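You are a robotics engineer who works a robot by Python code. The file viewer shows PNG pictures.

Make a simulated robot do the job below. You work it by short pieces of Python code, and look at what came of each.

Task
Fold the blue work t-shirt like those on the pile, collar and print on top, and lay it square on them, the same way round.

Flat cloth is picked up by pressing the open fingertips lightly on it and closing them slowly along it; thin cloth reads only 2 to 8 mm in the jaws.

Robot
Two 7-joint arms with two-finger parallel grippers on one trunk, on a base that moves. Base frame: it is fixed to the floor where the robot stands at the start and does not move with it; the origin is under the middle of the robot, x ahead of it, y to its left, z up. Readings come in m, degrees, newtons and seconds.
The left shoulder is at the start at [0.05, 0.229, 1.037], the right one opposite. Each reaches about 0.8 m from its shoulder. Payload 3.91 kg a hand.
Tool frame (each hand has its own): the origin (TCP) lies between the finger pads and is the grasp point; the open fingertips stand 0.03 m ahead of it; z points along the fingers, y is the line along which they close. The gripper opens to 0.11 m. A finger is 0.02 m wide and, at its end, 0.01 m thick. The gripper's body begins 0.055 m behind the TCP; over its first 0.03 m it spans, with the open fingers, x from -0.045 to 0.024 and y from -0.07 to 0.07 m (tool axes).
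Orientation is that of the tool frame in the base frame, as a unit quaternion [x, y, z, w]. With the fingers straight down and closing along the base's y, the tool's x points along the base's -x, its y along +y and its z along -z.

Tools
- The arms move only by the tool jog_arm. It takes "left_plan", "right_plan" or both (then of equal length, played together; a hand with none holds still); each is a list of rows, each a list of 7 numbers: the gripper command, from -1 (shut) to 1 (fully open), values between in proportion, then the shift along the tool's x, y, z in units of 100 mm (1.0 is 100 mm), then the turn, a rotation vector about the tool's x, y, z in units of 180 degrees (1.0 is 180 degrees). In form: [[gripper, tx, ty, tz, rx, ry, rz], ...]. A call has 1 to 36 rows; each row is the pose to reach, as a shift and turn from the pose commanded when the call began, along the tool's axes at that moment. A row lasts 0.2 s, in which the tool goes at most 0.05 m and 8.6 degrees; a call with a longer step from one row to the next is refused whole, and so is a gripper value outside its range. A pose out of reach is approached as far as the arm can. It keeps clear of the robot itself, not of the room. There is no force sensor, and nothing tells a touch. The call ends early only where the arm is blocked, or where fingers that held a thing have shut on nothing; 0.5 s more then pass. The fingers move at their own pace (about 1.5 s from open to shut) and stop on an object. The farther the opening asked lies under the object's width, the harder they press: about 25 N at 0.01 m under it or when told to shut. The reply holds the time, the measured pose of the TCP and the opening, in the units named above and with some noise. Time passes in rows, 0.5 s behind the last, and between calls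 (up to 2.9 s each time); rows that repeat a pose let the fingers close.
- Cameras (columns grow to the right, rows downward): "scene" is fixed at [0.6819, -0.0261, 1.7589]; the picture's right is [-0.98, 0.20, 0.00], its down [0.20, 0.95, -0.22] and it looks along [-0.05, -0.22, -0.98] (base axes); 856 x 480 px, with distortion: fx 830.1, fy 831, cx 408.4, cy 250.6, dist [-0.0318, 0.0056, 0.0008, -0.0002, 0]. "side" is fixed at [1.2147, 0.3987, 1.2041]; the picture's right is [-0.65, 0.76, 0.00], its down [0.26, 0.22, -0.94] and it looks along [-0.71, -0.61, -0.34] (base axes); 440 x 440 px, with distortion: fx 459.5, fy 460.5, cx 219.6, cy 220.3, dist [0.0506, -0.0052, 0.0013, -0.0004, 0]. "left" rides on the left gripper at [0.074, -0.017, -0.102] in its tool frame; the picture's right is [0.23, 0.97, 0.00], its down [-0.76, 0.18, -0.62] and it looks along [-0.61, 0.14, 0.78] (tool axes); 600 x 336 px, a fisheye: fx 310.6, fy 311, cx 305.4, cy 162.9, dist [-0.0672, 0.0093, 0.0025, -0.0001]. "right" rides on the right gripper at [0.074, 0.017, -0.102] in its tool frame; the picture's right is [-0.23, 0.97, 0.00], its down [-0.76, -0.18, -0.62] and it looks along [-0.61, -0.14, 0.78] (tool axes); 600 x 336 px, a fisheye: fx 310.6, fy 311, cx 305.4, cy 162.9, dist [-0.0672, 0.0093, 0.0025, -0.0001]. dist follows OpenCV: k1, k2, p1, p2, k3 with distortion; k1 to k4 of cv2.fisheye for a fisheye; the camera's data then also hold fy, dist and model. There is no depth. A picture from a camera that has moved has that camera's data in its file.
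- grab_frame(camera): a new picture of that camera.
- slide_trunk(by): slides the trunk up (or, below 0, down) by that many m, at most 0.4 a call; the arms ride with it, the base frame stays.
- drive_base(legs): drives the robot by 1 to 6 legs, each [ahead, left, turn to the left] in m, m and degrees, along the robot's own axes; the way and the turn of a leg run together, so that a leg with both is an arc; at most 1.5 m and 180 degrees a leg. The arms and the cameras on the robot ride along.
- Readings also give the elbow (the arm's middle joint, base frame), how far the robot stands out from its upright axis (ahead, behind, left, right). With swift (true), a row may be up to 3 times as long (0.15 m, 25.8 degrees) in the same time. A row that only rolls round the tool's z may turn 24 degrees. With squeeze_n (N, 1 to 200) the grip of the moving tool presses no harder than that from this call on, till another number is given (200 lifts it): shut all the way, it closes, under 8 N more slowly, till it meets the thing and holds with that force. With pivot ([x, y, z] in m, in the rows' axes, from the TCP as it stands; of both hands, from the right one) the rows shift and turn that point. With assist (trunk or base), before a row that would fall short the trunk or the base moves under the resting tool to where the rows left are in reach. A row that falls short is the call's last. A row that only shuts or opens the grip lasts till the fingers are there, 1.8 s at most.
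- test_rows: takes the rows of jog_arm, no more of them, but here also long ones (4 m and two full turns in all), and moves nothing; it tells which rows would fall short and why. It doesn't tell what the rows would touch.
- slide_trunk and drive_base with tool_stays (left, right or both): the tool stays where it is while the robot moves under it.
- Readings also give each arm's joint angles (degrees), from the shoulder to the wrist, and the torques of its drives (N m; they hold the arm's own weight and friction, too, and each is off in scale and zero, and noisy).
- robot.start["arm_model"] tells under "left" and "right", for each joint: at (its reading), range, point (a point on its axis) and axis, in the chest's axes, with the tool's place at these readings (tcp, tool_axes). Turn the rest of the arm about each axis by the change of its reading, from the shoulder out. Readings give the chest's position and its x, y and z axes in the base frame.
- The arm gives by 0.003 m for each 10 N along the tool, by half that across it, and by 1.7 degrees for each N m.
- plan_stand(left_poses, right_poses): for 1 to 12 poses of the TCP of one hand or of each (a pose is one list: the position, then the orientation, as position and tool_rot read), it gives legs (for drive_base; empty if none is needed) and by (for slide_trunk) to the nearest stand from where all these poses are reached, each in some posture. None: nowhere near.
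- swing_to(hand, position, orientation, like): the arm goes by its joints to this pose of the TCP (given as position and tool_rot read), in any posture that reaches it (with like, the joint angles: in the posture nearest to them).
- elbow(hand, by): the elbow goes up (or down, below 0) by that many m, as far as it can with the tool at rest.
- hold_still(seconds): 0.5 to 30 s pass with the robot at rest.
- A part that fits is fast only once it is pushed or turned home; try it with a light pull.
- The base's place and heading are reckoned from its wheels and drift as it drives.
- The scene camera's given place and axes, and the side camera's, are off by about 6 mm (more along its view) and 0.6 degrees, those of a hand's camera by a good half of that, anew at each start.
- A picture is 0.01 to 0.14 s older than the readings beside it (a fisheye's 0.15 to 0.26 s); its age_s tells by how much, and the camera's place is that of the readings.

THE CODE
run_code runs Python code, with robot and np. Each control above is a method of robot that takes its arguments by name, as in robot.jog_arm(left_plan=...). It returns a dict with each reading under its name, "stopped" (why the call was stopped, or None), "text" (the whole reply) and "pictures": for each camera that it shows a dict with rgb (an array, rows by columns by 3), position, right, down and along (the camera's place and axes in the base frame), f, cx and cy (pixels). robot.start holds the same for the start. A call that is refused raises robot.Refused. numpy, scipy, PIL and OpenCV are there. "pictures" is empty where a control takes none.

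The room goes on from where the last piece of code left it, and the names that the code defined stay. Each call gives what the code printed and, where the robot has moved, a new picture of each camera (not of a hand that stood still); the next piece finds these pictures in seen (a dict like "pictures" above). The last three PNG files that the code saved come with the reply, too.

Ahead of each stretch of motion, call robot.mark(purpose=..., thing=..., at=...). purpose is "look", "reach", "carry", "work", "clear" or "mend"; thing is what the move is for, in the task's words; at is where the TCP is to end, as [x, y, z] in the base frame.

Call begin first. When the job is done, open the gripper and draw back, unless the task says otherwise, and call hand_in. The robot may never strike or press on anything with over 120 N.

Request:
begin()

```text
The code runs in /workdir/runs/start0.
time: 0.0
left_position: [0.4078, 0.0992, 1.0947]
left_tool_rot: [0.002, 1.0, -0.004, 0.001]
left_finger_gap: 0.11
left_joint angles: [132.6, 28.0, -100.6, 91.8, -52.2, 98.5, -116.9]
left_joint torques: [10.65, -0.28, 4.64, -3.79, 0.01, -0.03, -0.04]
left_elbow: [0.2609, 0.3571, 1.226]
right_position: [0.3521, -0.2179, 1.1059]
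right_tool_rot: [0.001, 1.0, 0.002, 0.003]
right_finger_gap: 0.11
right_joint angles: [151.9, 47.1, -117.4, 106.4, -46.6, 99.7, -126.9]
right_joint torques: [7.91, -4.14, 4.55, -3.89, 0.09, 0.21, 0.11]
right_elbow: [0.164, -0.444, 1.23]
trunk travel left (down, up): [-0.257, 0.246]
robot x, y, heading: [-0.0018, 0.0006, 0.1]
stands out: [0.45, 0.3, 0.42, 0.52]
chest position: [0.0, -0.0001, 1.037]
chest axes: [[1.0, 0.0, 0.0], [0.0, 1.0, 0.0], [0.0, 0.0, 1.0]]
at 0 s; pictures: scene, right, left, side
```

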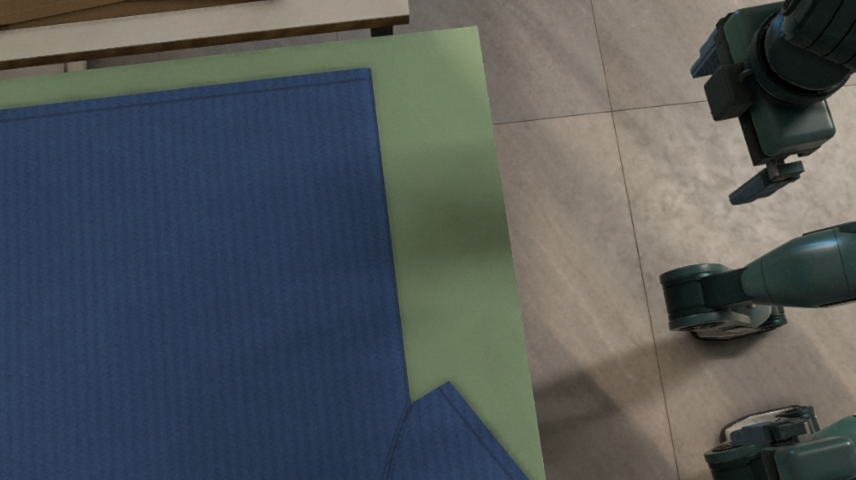

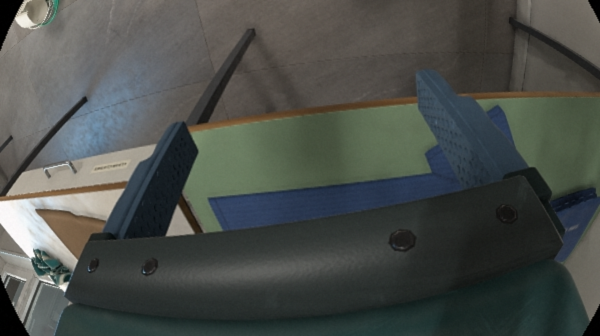

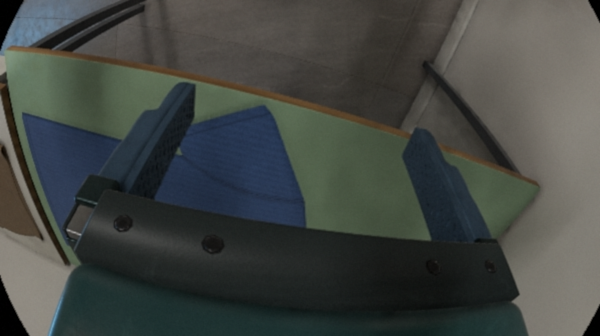

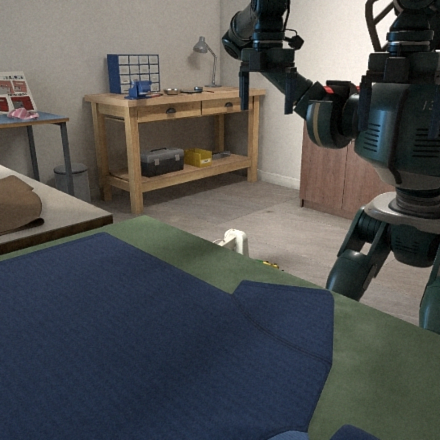

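```python
import numpy as np, cv2, json
from PIL import Image
print(robot.start.keys())
for k,p in robot.start['pictures'].items():
    print(k,{a:(b if a!='rgb' else b.shape) for a,b in p.items()})
print(json.dumps(robot.start['arm_model'],default=lambda o:np.array(o).tolist()))
print(robot.start['text'])
for k in ['side','right','left']:
    im=Image.fromarray(robot.start['pictures'][k]['rgb']); im.resize((int(im.width*2.4),int(im.height*2.4)),Image.LANCZOS).save(k+'_big.png')
print([m for m in dir(robot) if not m.startswith('_')])
```

```text
dict_keys(['stopped', 'text', 'time', 'left_position', 'left_tool_rot', 'left_finger_gap', 'left_joint angles', 'left_joint torques', 'left_elbow', 'right_position', 'right_tool_rot', 'right_finger_gap', 'right_joint angles', 'right_joint torques', 'right_elbow', 'trunk travel left (down, up)', 'robot x, y, heading', 'stands out', 'chest position', 'chest axes', 'pictures', 'arm_model'])
scene {'position': array([ 0.6819, -0.0261,  1.7589]), 'right': array([-0.9789,  0.2044,  0.    ]), 'down': array([ 0.1994,  0.9548, -0.2204]), 'along': array([-0.0451, -0.2158, -0.9754]), 'f': 830.1, 'cx': 408.4, 'cy': 250.6, 'fy': 831.0, 'dist': array([-0.0318,  0.0056,  0.0008, -0.0002,  0.    ]), 'model': 'radial', 'age_s': 0.039, 'rgb': (480, 856, 3)}
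right {'position': array([ 0.2783, -0.2012,  1.2083]), 'right': array([0.2287, 0.9735, 0.0033]), 'down': array([ 0.7576, -0.18  ,  0.6275]), 'along': array([ 0.6114, -0.141 , -0.7787]), 'f': 310.6, 'cx': 305.4, 'cy': 162.9, 'fy': 311.0, 'dist': array([-0.0672,  0.0093,  0.0025, -0.0001]), 'model': 'fisheye', 'age_s': 0.176, 'rgb': (336, 600, 3)}
left {'position': array([0.333 , 0.0837, 1.1975]), 'right': array([-0.2244,  0.9744, -0.0104]), 'down': array([0.7604, 0.1818, 0.6234]), 'along': array([ 0.6095,  0.132 , -0.7818]), 'f': 310.6, 'cx': 305.4, 'cy': 162.9, 'fy': 311.0, 'dist': array([-0.0672,  0.0093,  0.0025, -0.0001]), 'model': 'fisheye', 'age_s': 0.228, 'rgb': (336, 600, 3)}
side {'position': array([1.2147, 0.3987, 1.2041]), 'right': array([-0.6525,  0.7578,  0.    ]), 'down': array([ 0.2566,  0.221 , -0.9409]), 'along': array([-0.713 , -0.6139, -0.3386]), 'f': 459.5, 'cx': 219.6, 'cy': 220.3, 'fy': 460.5, 'dist': array([ 0.0506, -0.0052,  0.0013, -0.0004,  0.    ]), 'model': 'radial', 'age_s': 0.046, 'rgb': (440, 440, 3)}
{"left": {"at": [132.56, 27.96, -100.65, 91.8, -52.25, 98.54, -116.85], "range": [[-66.0, 170.0], [-23.0, 147.0], [-147.0, 147.0], [2.0, 144.0], [-164.0, 164.0], [-115.0, 115.0], [-172.0, 172.0]], "point": [[0.05, 0.1646, 0.0], [0.05, 0.229, 0.0], [0.1105, 0.2726, 0.0556], [0.261, 0.357, 0.1887], [0.3169, 0.2811, 0.2158], [0.4074, 0.1011, 0.2478], [0.4075, 0.1007, 0.1928]], "axis": [[0.0, -1.0, 0.0], [-0.6764, 0.0, 0.7366], [-0.6506, -0.4689, -0.5974], [0.6009, 0.1632, -0.7825], [-0.4438, 0.8823, -0.1568], [0.8935, 0.449, -0.0026], [-0.0014, 0.0087, 1.0]], "slides": [false, false, false, false, false, false, false], "tcp": [0.4077, 0.0995, 0.0578], "tool_axes": [[-1.0, 0.003, -0.0015], [0.0031, 1.0, -0.0087], [0.0014, -0.0087, -1.0]]}, "right":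 {"at": [151.94, 47.07, -117.37, 106.4, -46.64, 99.66, -126.88], "range": [[-66.0, 170.0], [-23.0, 147.0], [-147.0, 147.0], [2.0, 144.0], [-164.0, 164.0], [-115.0, 115.0], [-172.0, 172.0]], "point": [[0.05, -0.1646, 0.0], [0.05, -0.229, 0.0], [0.0798, -0.2971, 0.0559], [0.1636, -0.4439, 0.1935], [0.2306, -0.379, 0.2237], [0.3514, -0.2184, 0.259], [0.3516, -0.2182, 0.204]], "axis": [[0.0, -1.0, 0.0], [0.8824, 0.0, -0.4704], [0.3204, -0.7322, 0.601], [-0.6253, 0.3131, 0.7148], [0.5922, 0.7869, 0.1733], [-0.7988, 0.6015, -0.0018], [0.0048, 0.0034, -1.0]], "slides": [false, false, false, false, false, false, false], "tcp": [0.3523, -0.2178, 0.069], "tool_axes": [[-1.0, 0.0017, -0.0048], [0.0017, 1.0, 0.0034], [0.0048, 0.0034, -1.0]]}}
time: 0.0
left_position: [0.4078, 0.0992, 1.0947]
left_tool_rot: [0.002, 1.0, -0.004, 0.001]
left_finger_gap: 0.11
left_joint angles: [132.6, 28.0, -100.6, 91.8, -52.2, 98.5, -116.9]
left_joint torques: [10.65, -0.28, 4.64, -3.79, 0.01, -0.03, -0.04]
left_elbow: [0.2609, 0.3571, 1.226]
right_position: [0.3521, -0.2179, 1.1059]
right_tool_rot: [0.001, 1.0, 0.002, 0.003]
right_finger_gap: 0.11
right_joint angles: [151.9, 47.1, -117.4, 106.4, -46.6, 99.7, -126.9]
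right_joint torques: [7.91, -4.14, 4.55, -3.89, 0.09, 0.21, 0.11]
right_elbow: [0.164, -0.444, 1.23]
trunk travel left (down, up): [-0.257, 0.246]
robot x, y, heading: [-0.0018, 0.0006, 0.1]
stands out: [0.45, 0.3, 0.42, 0.52]
chest position: [0.0, -0.0001, 1.037]
chest axes: [[1.0, 0.0, 0.0], [0.0, 1.0, 0.0], [0.0, 0.0, 1.0]]
['Refused', 'start']
at 0 s; pictures: side_big.png, right_big.png, left_big.png
```

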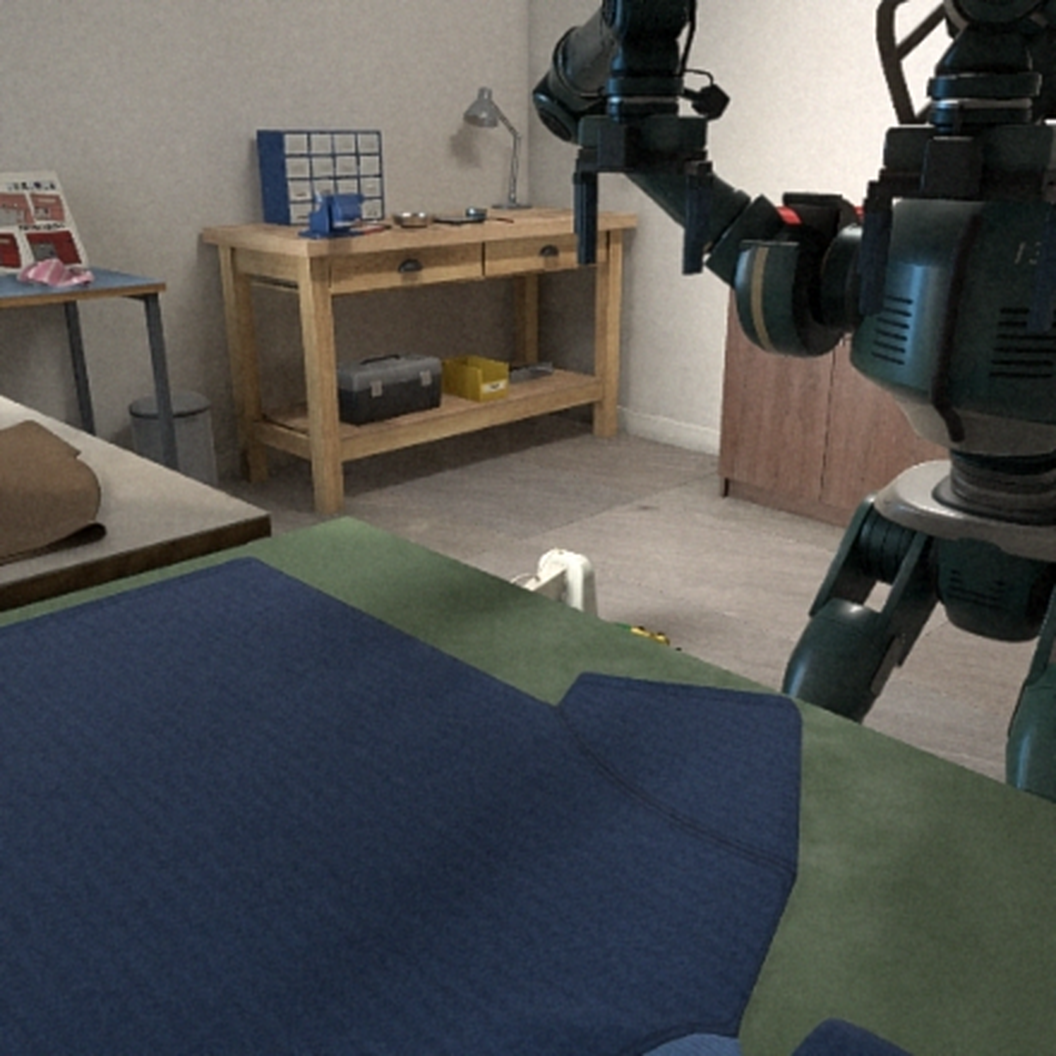

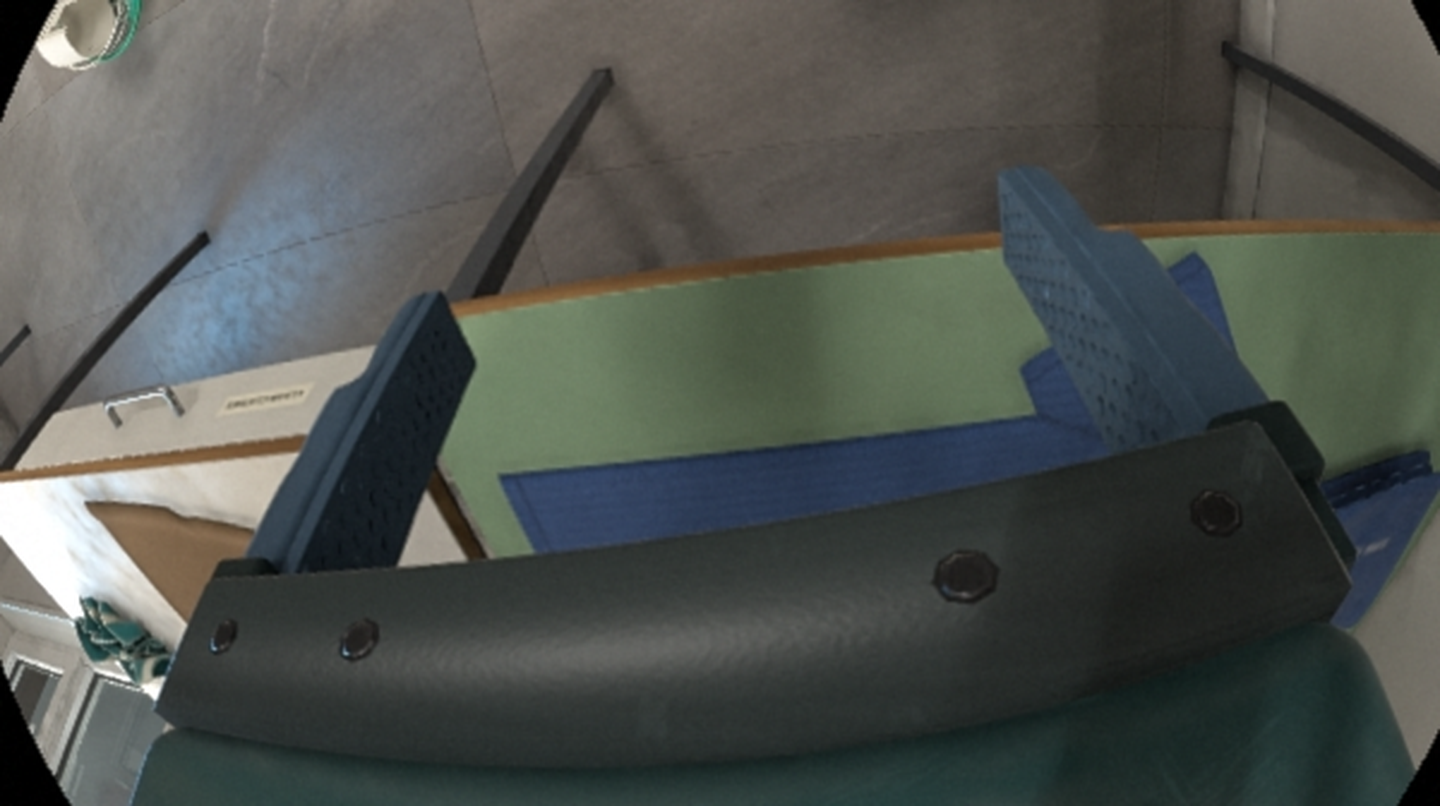

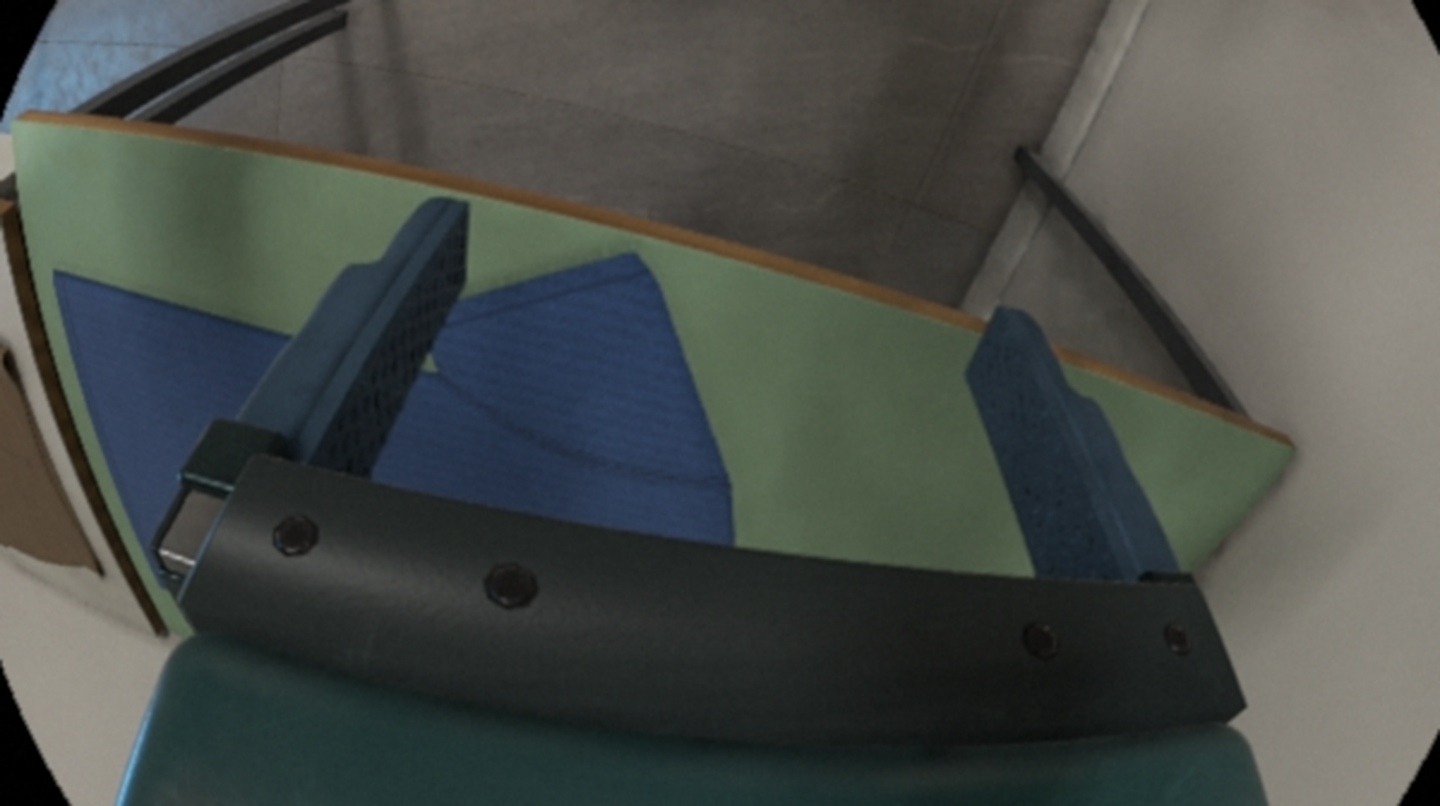

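```python
from scipy.spatial.transform import Rotation as Rot
def ray(p,uv):
    K=np.array([[p['f'],0,p['cx']],[0,p['fy'],p['cy']],[0,0,1.]])
    uv=np.array(uv,float).reshape(-1,1,2)
    if p['model']=='fisheye':
        x=(uv[:,0,0]-p['cx'])/p['f']; y=(uv[:,0,1]-p['cy'])/p['fy']; rd=np.hypot(x,y); k=p['dist']; th=rd.copy()
        for _ in range(20):
            f=th*(1+k[0]*th**2+k[1]*th**4+k[2]*th**6+k[3]*th**8)-rd
            df=1+3*k[0]*th**2+5*k[1]*th**4+7*k[2]*th**6+9*k[3]*th**8
            th-=f/df
        s=np.sin(th)/np.maximum(rd,1e-9); d=np.c_[x*s,y*s,np.cos(th)]
    else:
        n=cv2.undistortPoints(uv,K,np.array(p['dist'],float))[:,0]; d=np.c_[n,np.ones(len(n))]
    R=np.c_[p['right'],p['down'],p['along']]
    d=d@R.T
    return d/np.linalg.norm(d,axis=1)[:,None]
def proj(p,X):
    X=np.array(X,float).reshape(-1,3); R=np.c_[p['right'],p['down'],p['along']]
    c=(X-p['position'])@R; k=p['dist']
    if p['model']=='fisheye':
        r=np.hypot(c[:,0],c[:,1]); th=np.arctan2(r,c[:,2]); rd=th*(1+k[0]*th**2+k[1]*th**4+k[2]*th**6+k[3]*th**8)
        x=c[:,0]/np.maximum(r,1e-9)*rd; y=c[:,1]/np.maximum(r,1e-9)*rd
        bad=th>1.3
    else:
        a=c[:,0]/c[:,2]; b=c[:,1]/c[:,2]; r2=a*a+b*b; g=1+k[0]*r2+k[1]*r2**2+k[4]*r2**3
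        x=a*g+2*k[2]*a*b+k[3]*(r2+2*a*a); y=b*g+k[2]*(r2+2*b*b)+2*k[3]*a*b
        bad=(c[:,2]<=0)|(r2>2)
    o=np.c_[x*p['f']+p['cx'],y*p['fy']+p['cy']]; o[bad]=-1e4
    return o
def onz(p,uv,z):
    d=ray(p,uv); t=(z-p['position'][2])/d[:,2]; return p['position']+d*t[:,None]
def tri(obs):
    A=np.zeros((3,3)); b=np.zeros(3); L=[]
    for p,uv in obs:
        d=ray(p,uv)[0]; M=np.eye(3)-np.outer(d,d); A+=M; b+=M@p['position']; L.append((M,p['position']))
    X=np.linalg.solve(A,b); return X.round(4),[round(float(np.linalg.norm(M@(X-o))),4) for M,o in L]
P0=robot.start['pictures']
s=lambda u,v:((u+.5)/2.4-.5,(v+.5)/2.4-.5)
print('hem corner',tri([(P0['scene'],(370.5,68)),(P0['side'],s(252,557)),(P0['right'],s(499,475)),(P0['left'],s(54,269))]))
print('table corner',tri([(P0['scene'],(478,26)),(P0['side'],s(346,516)),(P0['left'],s(14,120))]))
print('armpit',tri([(P0['scene'],(411,403)),(P0['side'],s(556,706)),(P0['right'],s(1036,415)),(P0['left'],s(438,373))]))
print('sleeve low',tri([(P0['scene'],(449,381)),(P0['side'],s(581,673)),(P0['right'],s(1020,366))]))
print('sleeve tip',tri([(P0['side'],s(798,699)),(P0['right'],s(1196,252)),(P0['left'],s(637,252))]))
print('shoulder',tri([(P0['side'],s(797,875)),(P0['left'],s(731,484))]))
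```

```text
hem corner (array([ 0.6316, -0.468 ,  0.8139]), [0.0056, 0.007, 0.0052, 0.0043])
table corner (array([ 0.491 , -0.4926,  0.8139]), [0.0065, 0.0065, 0.001])
armpit (array([ 0.6659, -0.0564,  0.8111]), [0.0087, 0.0074, 0.0008, 0.0009])
sleeve low (array([ 0.6168, -0.0717,  0.8122]), [0.0099, 0.0074, 0.003])
sleeve tip (array([0.5415, 0.0733, 0.8133]), [0.0054, 0.0021, 0.0038])
shoulder (array([0.7199, 0.1695, 0.8098]), [0.0028, 0.0028])
at 0 s; pictures: none, as the robot has not moved
```

```python
def ortho(p,z=0.812,xr=(0.4,1.5),yr=(-0.6,0.8),res=0.0015,grid=0.1,gain=1.0):
    # up = +x, left = +y
    xs=np.arange(xr[1],xr[0],-res); ys=np.arange(yr[1],yr[0],-res)
    X,Y=np.meshgrid(xs,ys,indexing='ij')
    uv=proj(p,np.c_[X.ravel(),Y.ravel(),np.full(X.size,z)]).astype(np.float32).reshape(X.shape+(2,))
    im=cv2.remap(p['rgb'],uv[...,0],uv[...,1],cv2.INTER_CUBIC)
    im=np.clip(im.astype(float)*gain,0,255).astype(np.uint8)
    if grid:
        ov=im.copy()
        for x in np.arange(np.ceil(xr[0]/grid)*grid,xr[1],grid):
            r=int(round((xr[1]-x)/res)); cv2.line(ov,(0,r),(im.shape[1],r),(255,255,0),1); cv2.putText(im,'%.2f'%x,(2,r-2),0,0.4,(255,255,255),1);cv2.putText(ov,'%.2f'%x,(2,r-2),0,0.4,(255,255,255),1)
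        for y in np.arange(np.ceil(yr[0]/grid)*grid,yr[1],grid):
            c=int(round((yr[1]-y)/res)); cv2.line(ov,(c,0),(c,im.shape[0]),(255,255,0),1); cv2.putText(im,'%.2f'%y,(c+2,12),0,0.4,(255,255,255),1);cv2.putText(ov,'%.2f'%y,(c+2,12),0,0.4,(255,255,255),1)
        im=cv2.addWeighted(im,0.75,ov,0.25,0)
    return im
def save(im,n): Image.fromarray(im).save(n)
o={k:ortho(P0[k],res=0.002,gain=1.4) for k in P0}
save(np.vstack([np.hstack([o['scene'],o['side']]),np.hstack([o['left'],o['right']])]),'o.png')
im=P0['right']['rgb'][160:290,520:600]; save(cv2.resize(np.clip(im*1.6,0,255).astype(np.uint8),None,fx=7,fy=7,interpolation=cv2.INTER_CUBIC),'pile0.png')
```

```text
at 0 s; pictures: o.png, pile0.png
```

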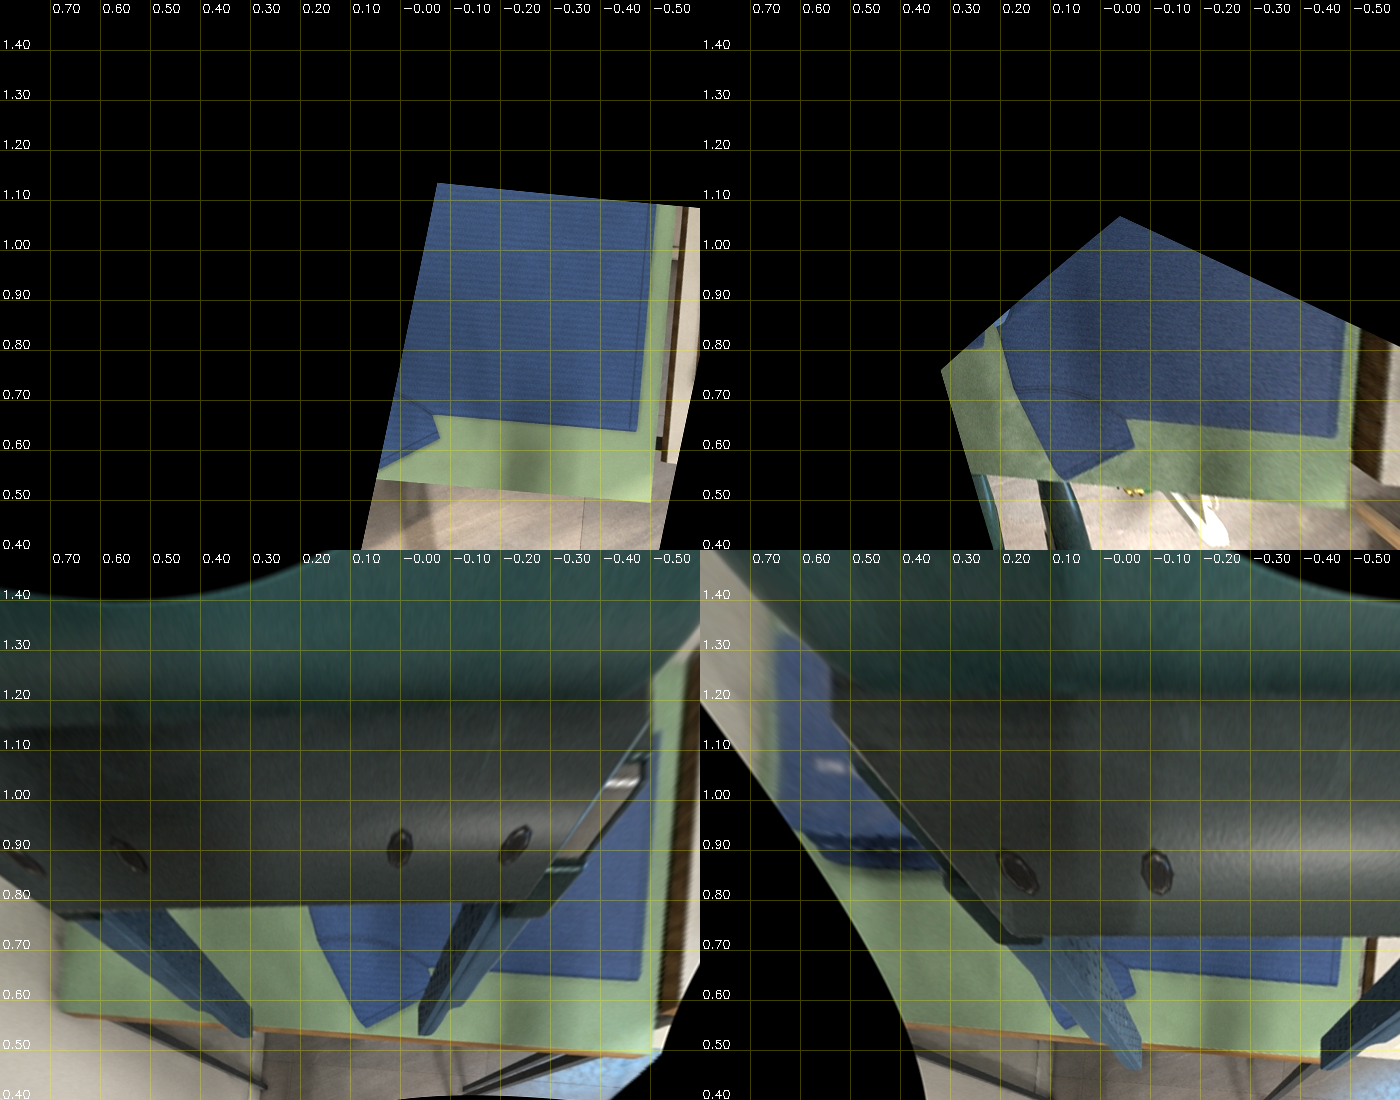

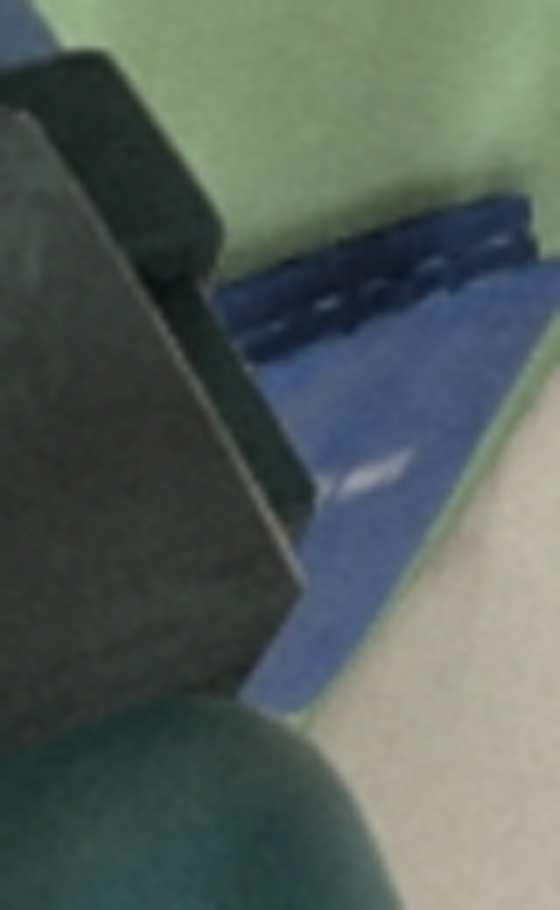

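```python
def ony(p,uv,y):
    d=ray(p,uv); t=(y-p['position'][1])/d[:,1]; return p['position']+d*t[:,None]
sd=P0['side']
for n,uv,ys in [('hip plate left',s(875,505),(-0.1,-0.05,0)),('plate front',s(1000,555),(0,0.05)),('chest bottom',s(930,440),(0,-0.05)),('chest left',s(855,350),(-0.1,-0.05,0)),('knee',s(790,680),(-0.25,-0.2,-0.15)),('thigh top',s(865,505),(-0.15,-0.1))]:
    print(n,[ony(sd,uv,y)[0].round(3) for y in ys])
sc=P0['scene']
for z in (0.1,0.2,0.3,0.4,0.5): print(z,onz(sc,[(662,272),(670,330),(760,340),(706,460),(815,408),(856,260)],z).round(3).tolist())
print('legs',onz(P0['right'],[s(603,72),s(1228,48),s(205,235)],0).round(3), onz(P0['left'],[s(1020,150),s(345,18)],0).round(3))
print('wall',onz(P0['left'],[s(1110,0),s(965,300)],0).round(3))
print('table front',onz(P0['left'],[s(14,120),s(700,250),s(1295,450),s(1185,565)],0.812).round(3))
print(robot.plan_stand(left_poses=[[1.2,0.15,0.842,0,1,0,0]],right_poses=[[1.14,-0.45,0.842,0,1,0,0]]))
im=P0['side']['rgb'][0:340,280:440]; save(cv2.resize(np.clip((im/255.)**0.6*255,0,255).astype(np.uint8),None,fx=3.5,fy=3.5,interpolation=cv2.INTER_CUBIC),'rob.png')
```

```text
hip plate left [array([ 0.007, -0.1  ,  0.788]), array([ 0.128, -0.05 ,  0.83 ]), array([0.249, 0.   , 0.872])]
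plate front [array([-0.152,  0.   ,  0.704]), array([0.019, 0.05 , 0.767])]
chest bottom [array([0.131, 0.   , 0.911]), array([-0.005, -0.05 ,  0.874])]
chest left [array([ 0.105, -0.1  ,  0.986]), array([ 0.217, -0.05 ,  1.008]), array([0.328, 0.   , 1.03 ])]
knee [array([-0.121, -0.25 ,  0.456]), array([-0.018, -0.2  ,  0.514]), array([ 0.085, -0.15 ,  0.572])]
thigh top [array([-0.083, -0.15 ,  0.755]), array([ 0.036, -0.1  ,  0.796])]
0.1 [[0.107, -0.243, 0.1], [0.123, -0.125, 0.1], [-0.05, -0.068, 0.1], [0.123, 0.134, 0.1], [-0.118, 0.084, 0.1], [-0.295, -0.185, 0.1]]
0.2 [[0.142, -0.23, 0.2], [0.157, -0.12, 0.2], [-0.006, -0.066, 0.2], [0.156, 0.125, 0.2], [-0.07, 0.077, 0.2], [-0.236, -0.176, 0.2]]
0.3 [[0.176, -0.217, 0.3], [0.191, -0.114, 0.3], [0.038, -0.063, 0.3], [0.19, 0.115, 0.3], [-0.022, 0.07, 0.3], [-0.177, -0.166, 0.3]]
0.4 [[0.211, -0.204, 0.4], [0.224, -0.108, 0.4], [0.083, -0.061, 0.4], [0.224, 0.105, 0.4], [0.027, 0.064, 0.4], [-0.118, -0.157, 0.4]]
0.5 [[0.246, -0.191, 0.5], [0.258, -0.102, 0.5], [0.127, -0.058, 0.5], [0.258, 0.096, 0.5], [0.075, 0.057, 0.5], [-0.059, -0.147, 0.5]]
legs [[ 0.517 -0.475  0.   ]
 [ 0.625  0.693  0.   ]
 [ 0.523 -1.458  0.   ]] [[ 0.615  0.657  0.   ]
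 [ 0.609 -0.566  0.   ]]
wall [[0.282 0.72  0.   ]
 [0.94  0.672 0.   ]]
table front [[ 0.492 -0.494  0.812]
 [ 0.535  0.106  0.812]
 [ 0.579  0.678  0.812]
 [ 0.747  0.649  0.812]]
{'stopped': None, 'text': 'legs: None\nby: None', 'legs': None, 'by': None, 'pictures': {}}
at 0 s; pictures: scene, side, rob.png
```

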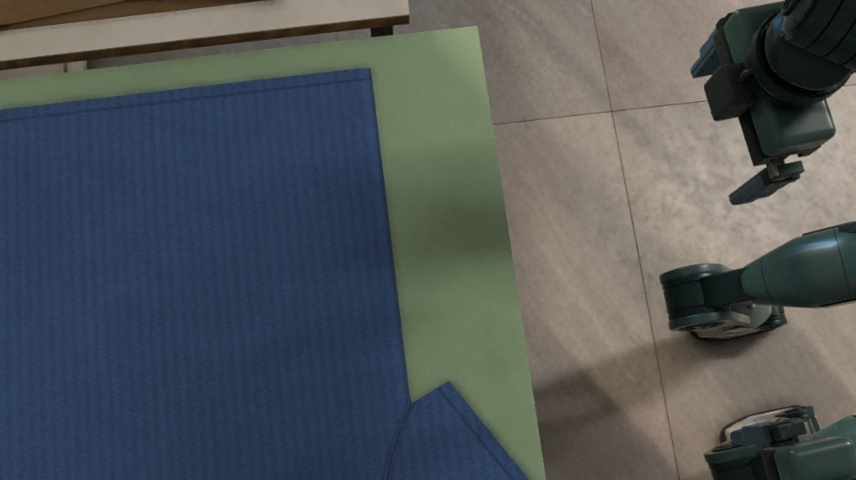

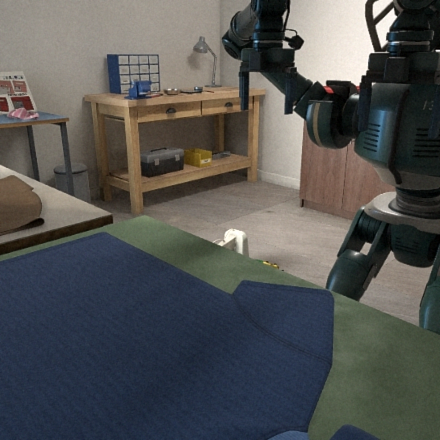

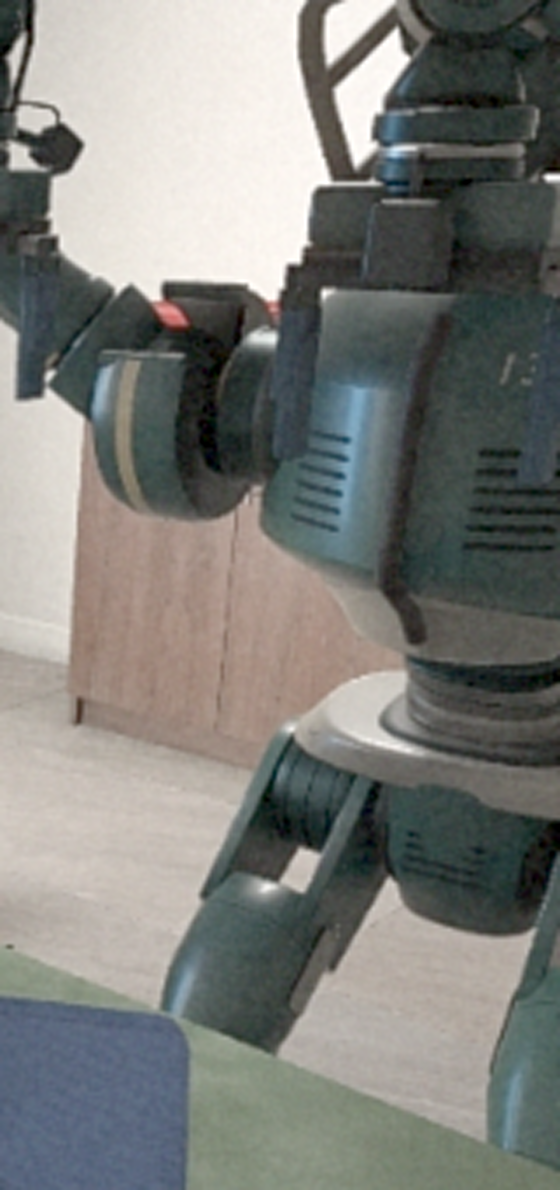

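```python
from scipy.optimize import least_squares
from scipy.spatial.transform import Slerp
AM=robot.start['arm_model']
def fk(h,q):
    m=AM[h]; R=np.eye(3); t=np.zeros(3); pts=[]
    for i in range(7):
        a=np.array(m['axis'][i]); a=a/np.linalg.norm(a); p=np.array(m['point'][i]); pts.append(R@p+t)
        Ri=Rot.from_rotvec(a*np.radians(q[i]-m['at'][i])).as_matrix()
        t=R@(p-Ri@p)+t; R=R@Ri
    return R@np.array(m['tcp'])+t, R@np.array(m['tool_axes']).T, pts
def ik(h,p,R,q0=None,base=(0,0,0,1.037),marg=3):
    Rb=Rot.from_euler('z',base[2],degrees=True).as_matrix()
    pc=Rb.T@(np.array(p)-np.array([base[0],base[1],base[3]])); Rc=Rb.T@R
    m=AM[h]; rg=np.array(m['range']); q0=np.array(m['at'] if q0 is None else q0,float)
    q0=np.clip(q0,rg[:,0]+marg+.01,rg[:,1]-marg-.01)
    def f(q):
        a,B,_=fk(h,q); return np.r_[(a-pc)*100,Rot.from_matrix(B@Rc.T).as_rotvec()*20,(q-q0)*0.0005]
    r=least_squares(f,q0,bounds=(rg[:,0]+marg,rg[:,1]-marg),max_nfev=60)
    return r.x,np.linalg.norm(r.fun[:3])/100,np.degrees(np.linalg.norm(r.fun[3:6])/20)
RD=np.diag([-1.,1,-1])
def ori(yaw=0,pitch=0,roll=0):
    # fingers down; pitch>0: fingers lean to point ahead (after yaw); roll>0: fingers point to the left
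    return Rot.from_euler('z',yaw,degrees=True).as_matrix()@Rot.from_euler('x',roll,degrees=True).as_matrix()@Rot.from_euler('y',-pitch,degrees=True).as_matrix()@RD
def pose_of(r,h): return np.array(r[h+'_position']),Rot.from_quat(r[h+'_tool_rot']).as_matrix()
CAMT={}
for h in ('left','right'):
    p,R=pose_of(robot.start,h); c=P0[h]
    CAMT[h]=(R.T@(c['position']-p),R.T@np.c_[c['right'],c['down'],c['along']])
def simcam(h,p,R):
    c=dict(P0[h]); M=R@CAMT[h][1]; c.update(position=np.array(p)+R@CAMT[h][0],right=M[:,0],down=M[:,1],along=M[:,2]); return c
shirt0=np.array([[.632,-.468],[.666,-.056],[.617,-.072],[.5415,.073],[.72,.17],[.85,.21],[1.02,.195],[1.15,.135],[1.31,.01],[1.21,-.12],[1.17,-.095],[1.14,-.51]])
pile0=np.array([[.82,.26],[.85,.58],[1.17,.56],[1.15,.24]])
def draw(c,polys,z=0.812,img=None):
    im=(c['rgb'] if img is None else img).copy()
    for P in polys:
        Q=np.vstack([np.linspace(P[i],P[(i+1)%len(P)],12) for i in range(len(P))])
        if Q.shape[1]==2: Q=np.c_[Q,np.full(len(Q),z)]
        uv=proj(c,Q); cv2.polylines(im,[uv.astype(np.int32)],True,(255,0,0),1)
    return im
ims=[]
for p,R in [((0.50,0.24,1.22),ori(-5,22)),((0.50,0.24,1.22),ori(-5,32)),((0.80,0.06,1.22),ori(-10,22)),((0.80,0.06,1.22),ori(-10,32))]:
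    ims.append(draw(simcam('left',p,R),[shirt0,pile0]))
save(np.vstack([np.hstack(ims[:2]),np.hstack(ims[2:])]),'sim.png')
print(ik('left',(0.50,0.24,1.22),ori(-5,22)))
```

```text
(array([ 140.39600733,   35.67278768, -102.34843192,   70.06055149,
        -68.35086935,  101.1155177 , -150.28846843]), np.float64(3.422102357955159e-07), np.float64(9.000446141247873e-05))
at 0 s; pictures: sim.png
```

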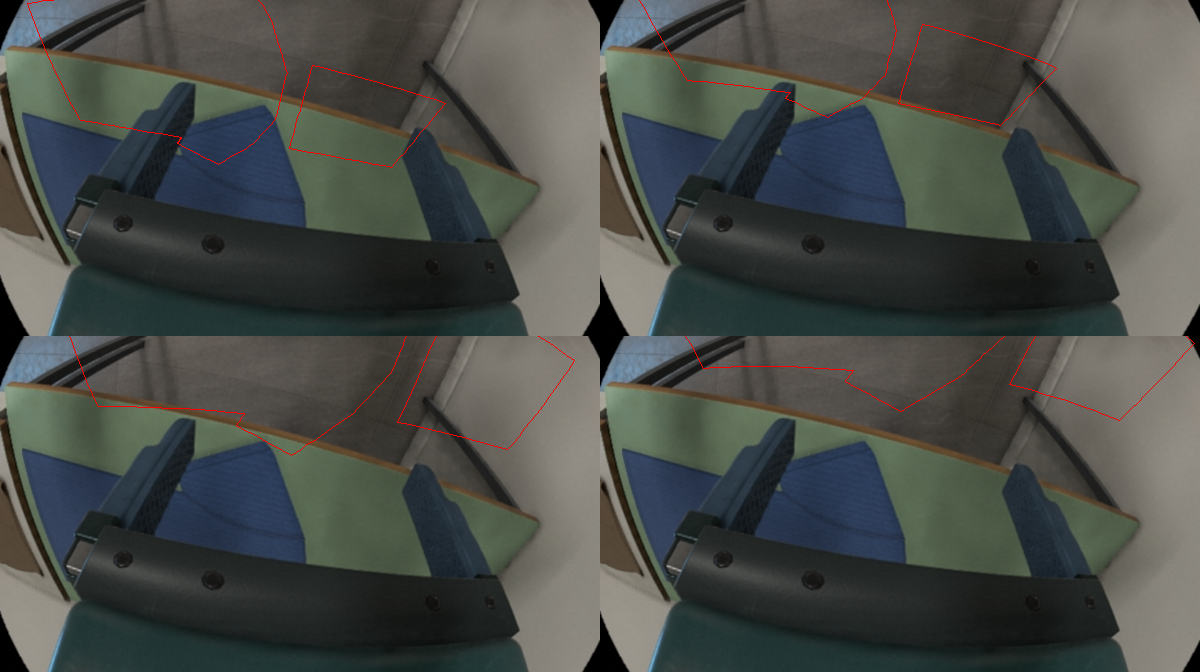

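```python
ims=[]
for p,R in [((0.50,0.20,1.2),ori(-15,8)),((0.50,0.20,1.2),ori(-15,13)),((0.80,0.02,1.2),ori(-10,0)),((0.76,0.10,1.2),ori(-10,-5))]:
    ims.append(draw(simcam('left',p,R),[shirt0,pile0]))
save(np.vstack([np.hstack(ims[:2]),np.hstack(ims[2:])]),'sim.png')
```

```text
at 0 s; pictures: sim.png
```

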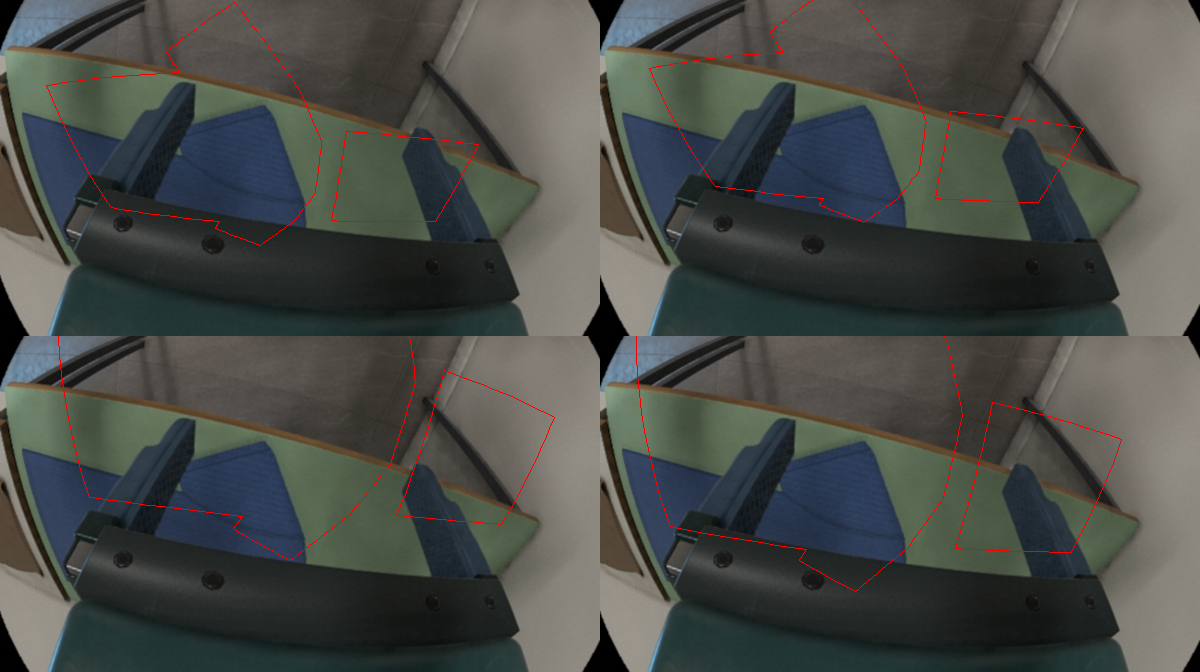

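```python
CMD={h:pose_of(robot.start,h) for h in ('left','right')}
GR={'left':1.0,'right':1.0}
LAST=robot.start
def g_of(gap): return float(np.clip(gap/0.055-1,-1,1))
def rows_of(h,S):
    p0,R0=CMD[h]; out=[]
    for p,R,g in S:
        out.append([float(g)]+list(map(float,R0.T@(np.array(p)-p0)*10))+list(map(float,Rot.from_matrix(R0.T@R).as_rotvec()/np.pi)))
    return out
def seg(a,b,n,ease=True):
    # a,b=(p,R,g); n samples without a
    sl=Slerp([0,1],Rot.from_matrix([a[1],b[1]])); out=[]
    for i in range(1,n+1):
        t=i/n
        if ease: t=0.5*t+0.5*(0.5-0.5*np.cos(np.pi*t))
        out.append((np.array(a[0])*(1-t)+np.array(b[0])*t,sl(t).as_matrix(),a[2]*(1-t)+b[2]*t))
    return out
def cur(h): return (CMD[h][0].copy(),CMD[h][1].copy(),GR[h])
def brief(r):
    for h in ('left','right'):
        p,R=pose_of(r,h); print(h,p.round(4),'err mm',((p-CMD[h][0])*1000).round(1),'deg',round(np.degrees(Rot.from_matrix(R@CMD[h][1].T).magnitude()),1),'gap',r[h+'_finger_gap'],'q',r[h+'_joint angles'],'tq',r[h+'_joint torques'],'elb',r[h+'_elbow'])
    print('stopped',r['stopped'],'t',r['time'],'base',r['robot x, y, heading'],'chest',r['chest position'],'out',r['stands out'])
def test(L=None,Rr=None):
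    kw={}
    if L: kw['left_plan']=rows_of('left',L)
    if Rr: kw['right_plan']=rows_of('right',Rr)
    print(robot.test_rows(**kw)['text'])
def go(L=None,Rr=None,quiet=False,**kw):
    global LAST
    if L: kw['left_plan']=rows_of('left',L)
    if Rr: kw['right_plan']=rows_of('right',Rr)
    r=robot.jog_arm(**kw); LAST=r
    for h,S in (('left',L),('right',Rr)):
        if S: CMD[h]=(np.array(S[-1][0],float),S[-1][1]); GR[h]=S[-1][2]
    if not quiet or r['stopped']: brief(r)
    if r['stopped']: print(r['text'])
    return r
def sync(r=None):
    r=r or LAST
    for h in ('left','right'): CMD[h]=pose_of(r,h)
def grab(c):
    return robot.grab_frame(camera=c)['pictures'][c]
def big(p,n,f=2.4,g=1.3):
    save(cv2.resize(np.clip(p['rgb']*float(g),0,255).astype(np.uint8),None,fx=f,fy=f,interpolation=cv2.INTER_CUBIC),n)
L=seg(cur('left'),((0.53,0.19,1.17),ori(-5,14),1.0),6)
test(L)
robot.mark(purpose='look',thing='the pile of folded t-shirts',at=[0.53,0.19,1.17])
r=go(L)
print(r['text'])
L1=grab('left'); big(L1,'l1.png'); save(ortho(L1,res=0.0012,gain=1.5),'o.png')
```

```text
every row is in reach
left [0.5296 0.191  1.1698] err mm [-0.4  1.  -0.2] deg 0.3 gap 0.11 q [132.1, 27.0, -101.5, 63.5, -67.1, 102.2, -148.2] tq [12.27, -1.47, 3.9, -2.93, -0.18, -0.34, 0.0] elb [0.264, 0.3518, 1.2248]
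right [ 0.3521 -0.2179  1.106 ] err mm [0.  0.  0.1] deg 0.0 gap 0.11 q [152.0, 47.0, -117.3, 106.3, -46.6, 99.7, -126.9] tq [7.74, -4.24, 4.42, -3.71, 0.06, 0.21, 0.11] elb [0.163, -0.444, 1.2302]
stopped None t 1.7 base [-0.0018, 0.0006, 0.1] chest [0.0, -0.0001, 1.0364] out [0.56, 0.3, 0.42, 0.52]
time: 1.7
left_position: [0.5296, 0.191, 1.1698]
left_tool_rot: [0.043, 0.992, -0.005, 0.119]
left_finger_gap: 0.11
left_joint angles: [132.1, 27.0, -101.5, 63.5, -67.1, 102.2, -148.2]
left_joint torques: [12.27, -1.47, 3.9, -2.93, -0.18, -0.34, 0.0]
left_elbow: [0.264, 0.3518, 1.2248]
right_position: [0.3521, -0.2179, 1.106]
right_tool_rot: [0.001, 1.0, 0.002, 0.003]
right_finger_gap: 0.11
right_joint angles: [152.0, 47.0, -117.3, 106.3, -46.6, 99.7, -126.9]
right_joint torques: [7.74, -4.24, 4.42, -3.71, 0.06, 0.21, 0.11]
right_elbow: [0.163, -0.444, 1.2302]
left joints allow a turn about the tool's z of: [20.0, -330.0]
trunk travel left (down, up): [-0.257, 0.246]
robot x, y, heading: [-0.0018, 0.0006, 0.1]
stands out: [0.56, 0.3, 0.42, 0.52]
chest position: [0.0, -0.0001, 1.0364]
chest axes: [[1.0, 0.0, 0.0], [0.0, 1.0, 0.0], [0.0, 0.0, 1.0]]
at 2 s; pictures: scene, left, side, l1.png, o.png
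```

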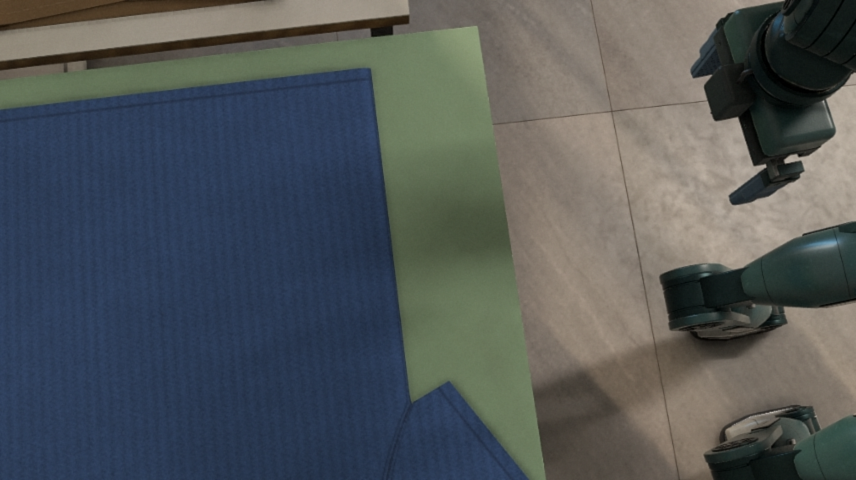

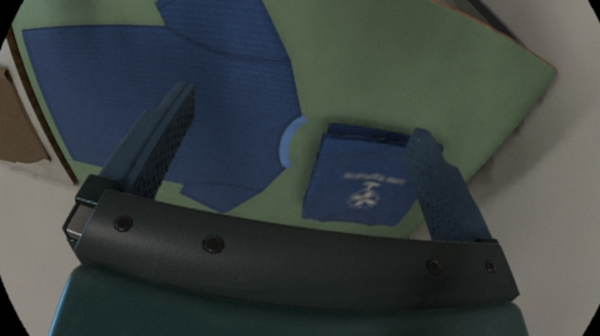

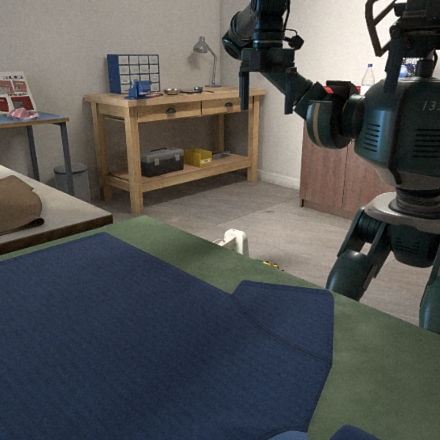

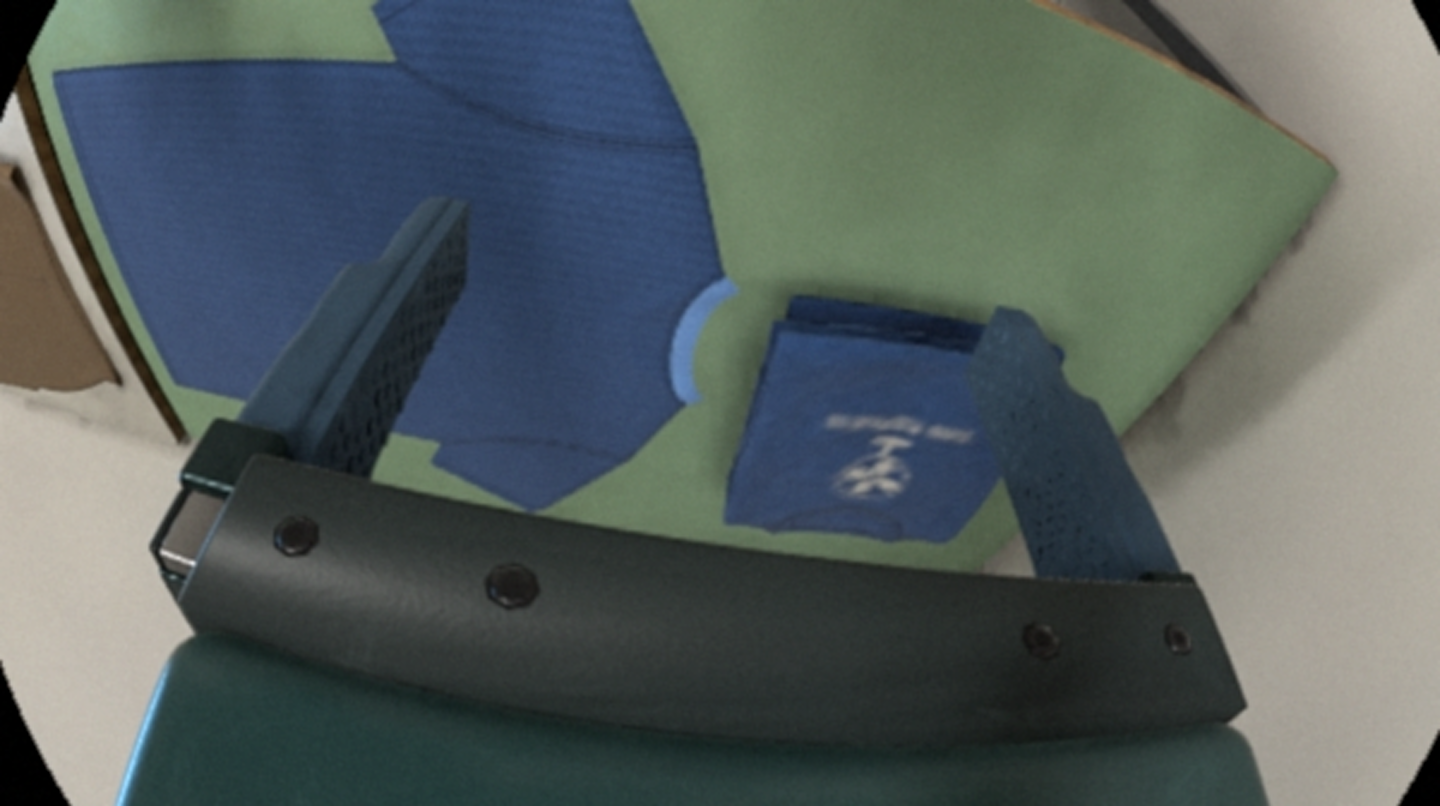

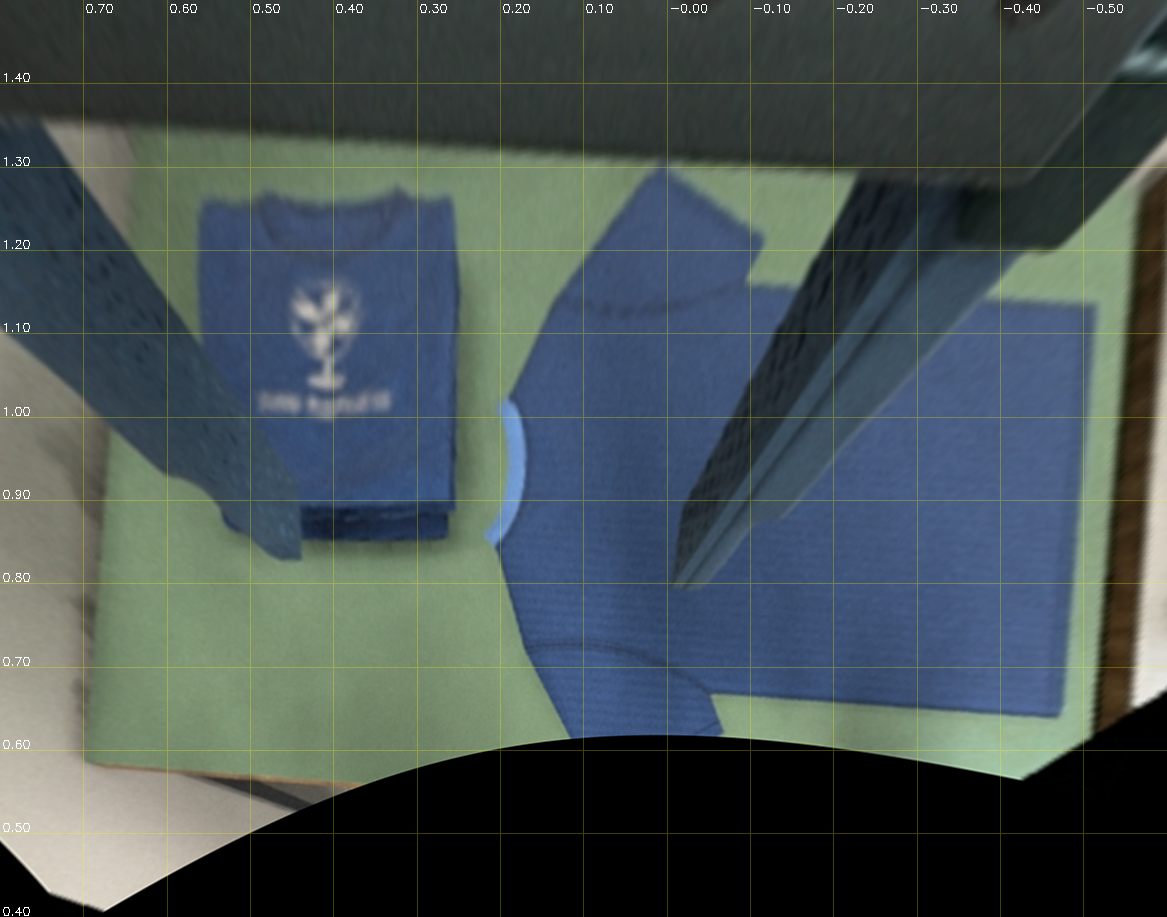

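```python
def avg(c,n=6):
    ps=[grab(c) for _ in range(n)]; p=dict(ps[-1])
    p['rgb']=np.clip(np.mean([q['rgb'] for q in ps],0)+.5,0,255).astype(np.uint8)
    for k in ('position','right','down','along'): p[k]=np.mean([q[k] for q in ps],0)
    return p
L1=avg('left',8)
def crop(p,box,f,n,g=1.0,gam=1.0):
    im=p['rgb'][box[1]:box[3],box[0]:box[2]].astype(float)/255
    im=np.clip((im*g)**gam*255,0,255).astype(np.uint8); im=cv2.resize(im,None,fx=f,fy=f,interpolation=cv2.INTER_CUBIC)
    if n: save(im,n)
    return im
crop(L1,(270,100,460,240),7,'c.png',2.0,0.9)
save(ortho(L1,z=0.857,xr=(0.75,1.3),yr=(0.15,0.65),res=0.0006,gain=2.0,grid=0.05),'o.png')
save(ortho(L1,z=0.812,xr=(0.55,1.35),yr=(-0.56,0.3),res=0.0008,gain=1.8,grid=0.05),'o2.png')
print(robot.grab_frame(camera='left')['time'] if 'time' in robot.grab_frame(camera='left') else '')
```

```text
at 2 s; pictures: c.png, o.png, o2.png
```

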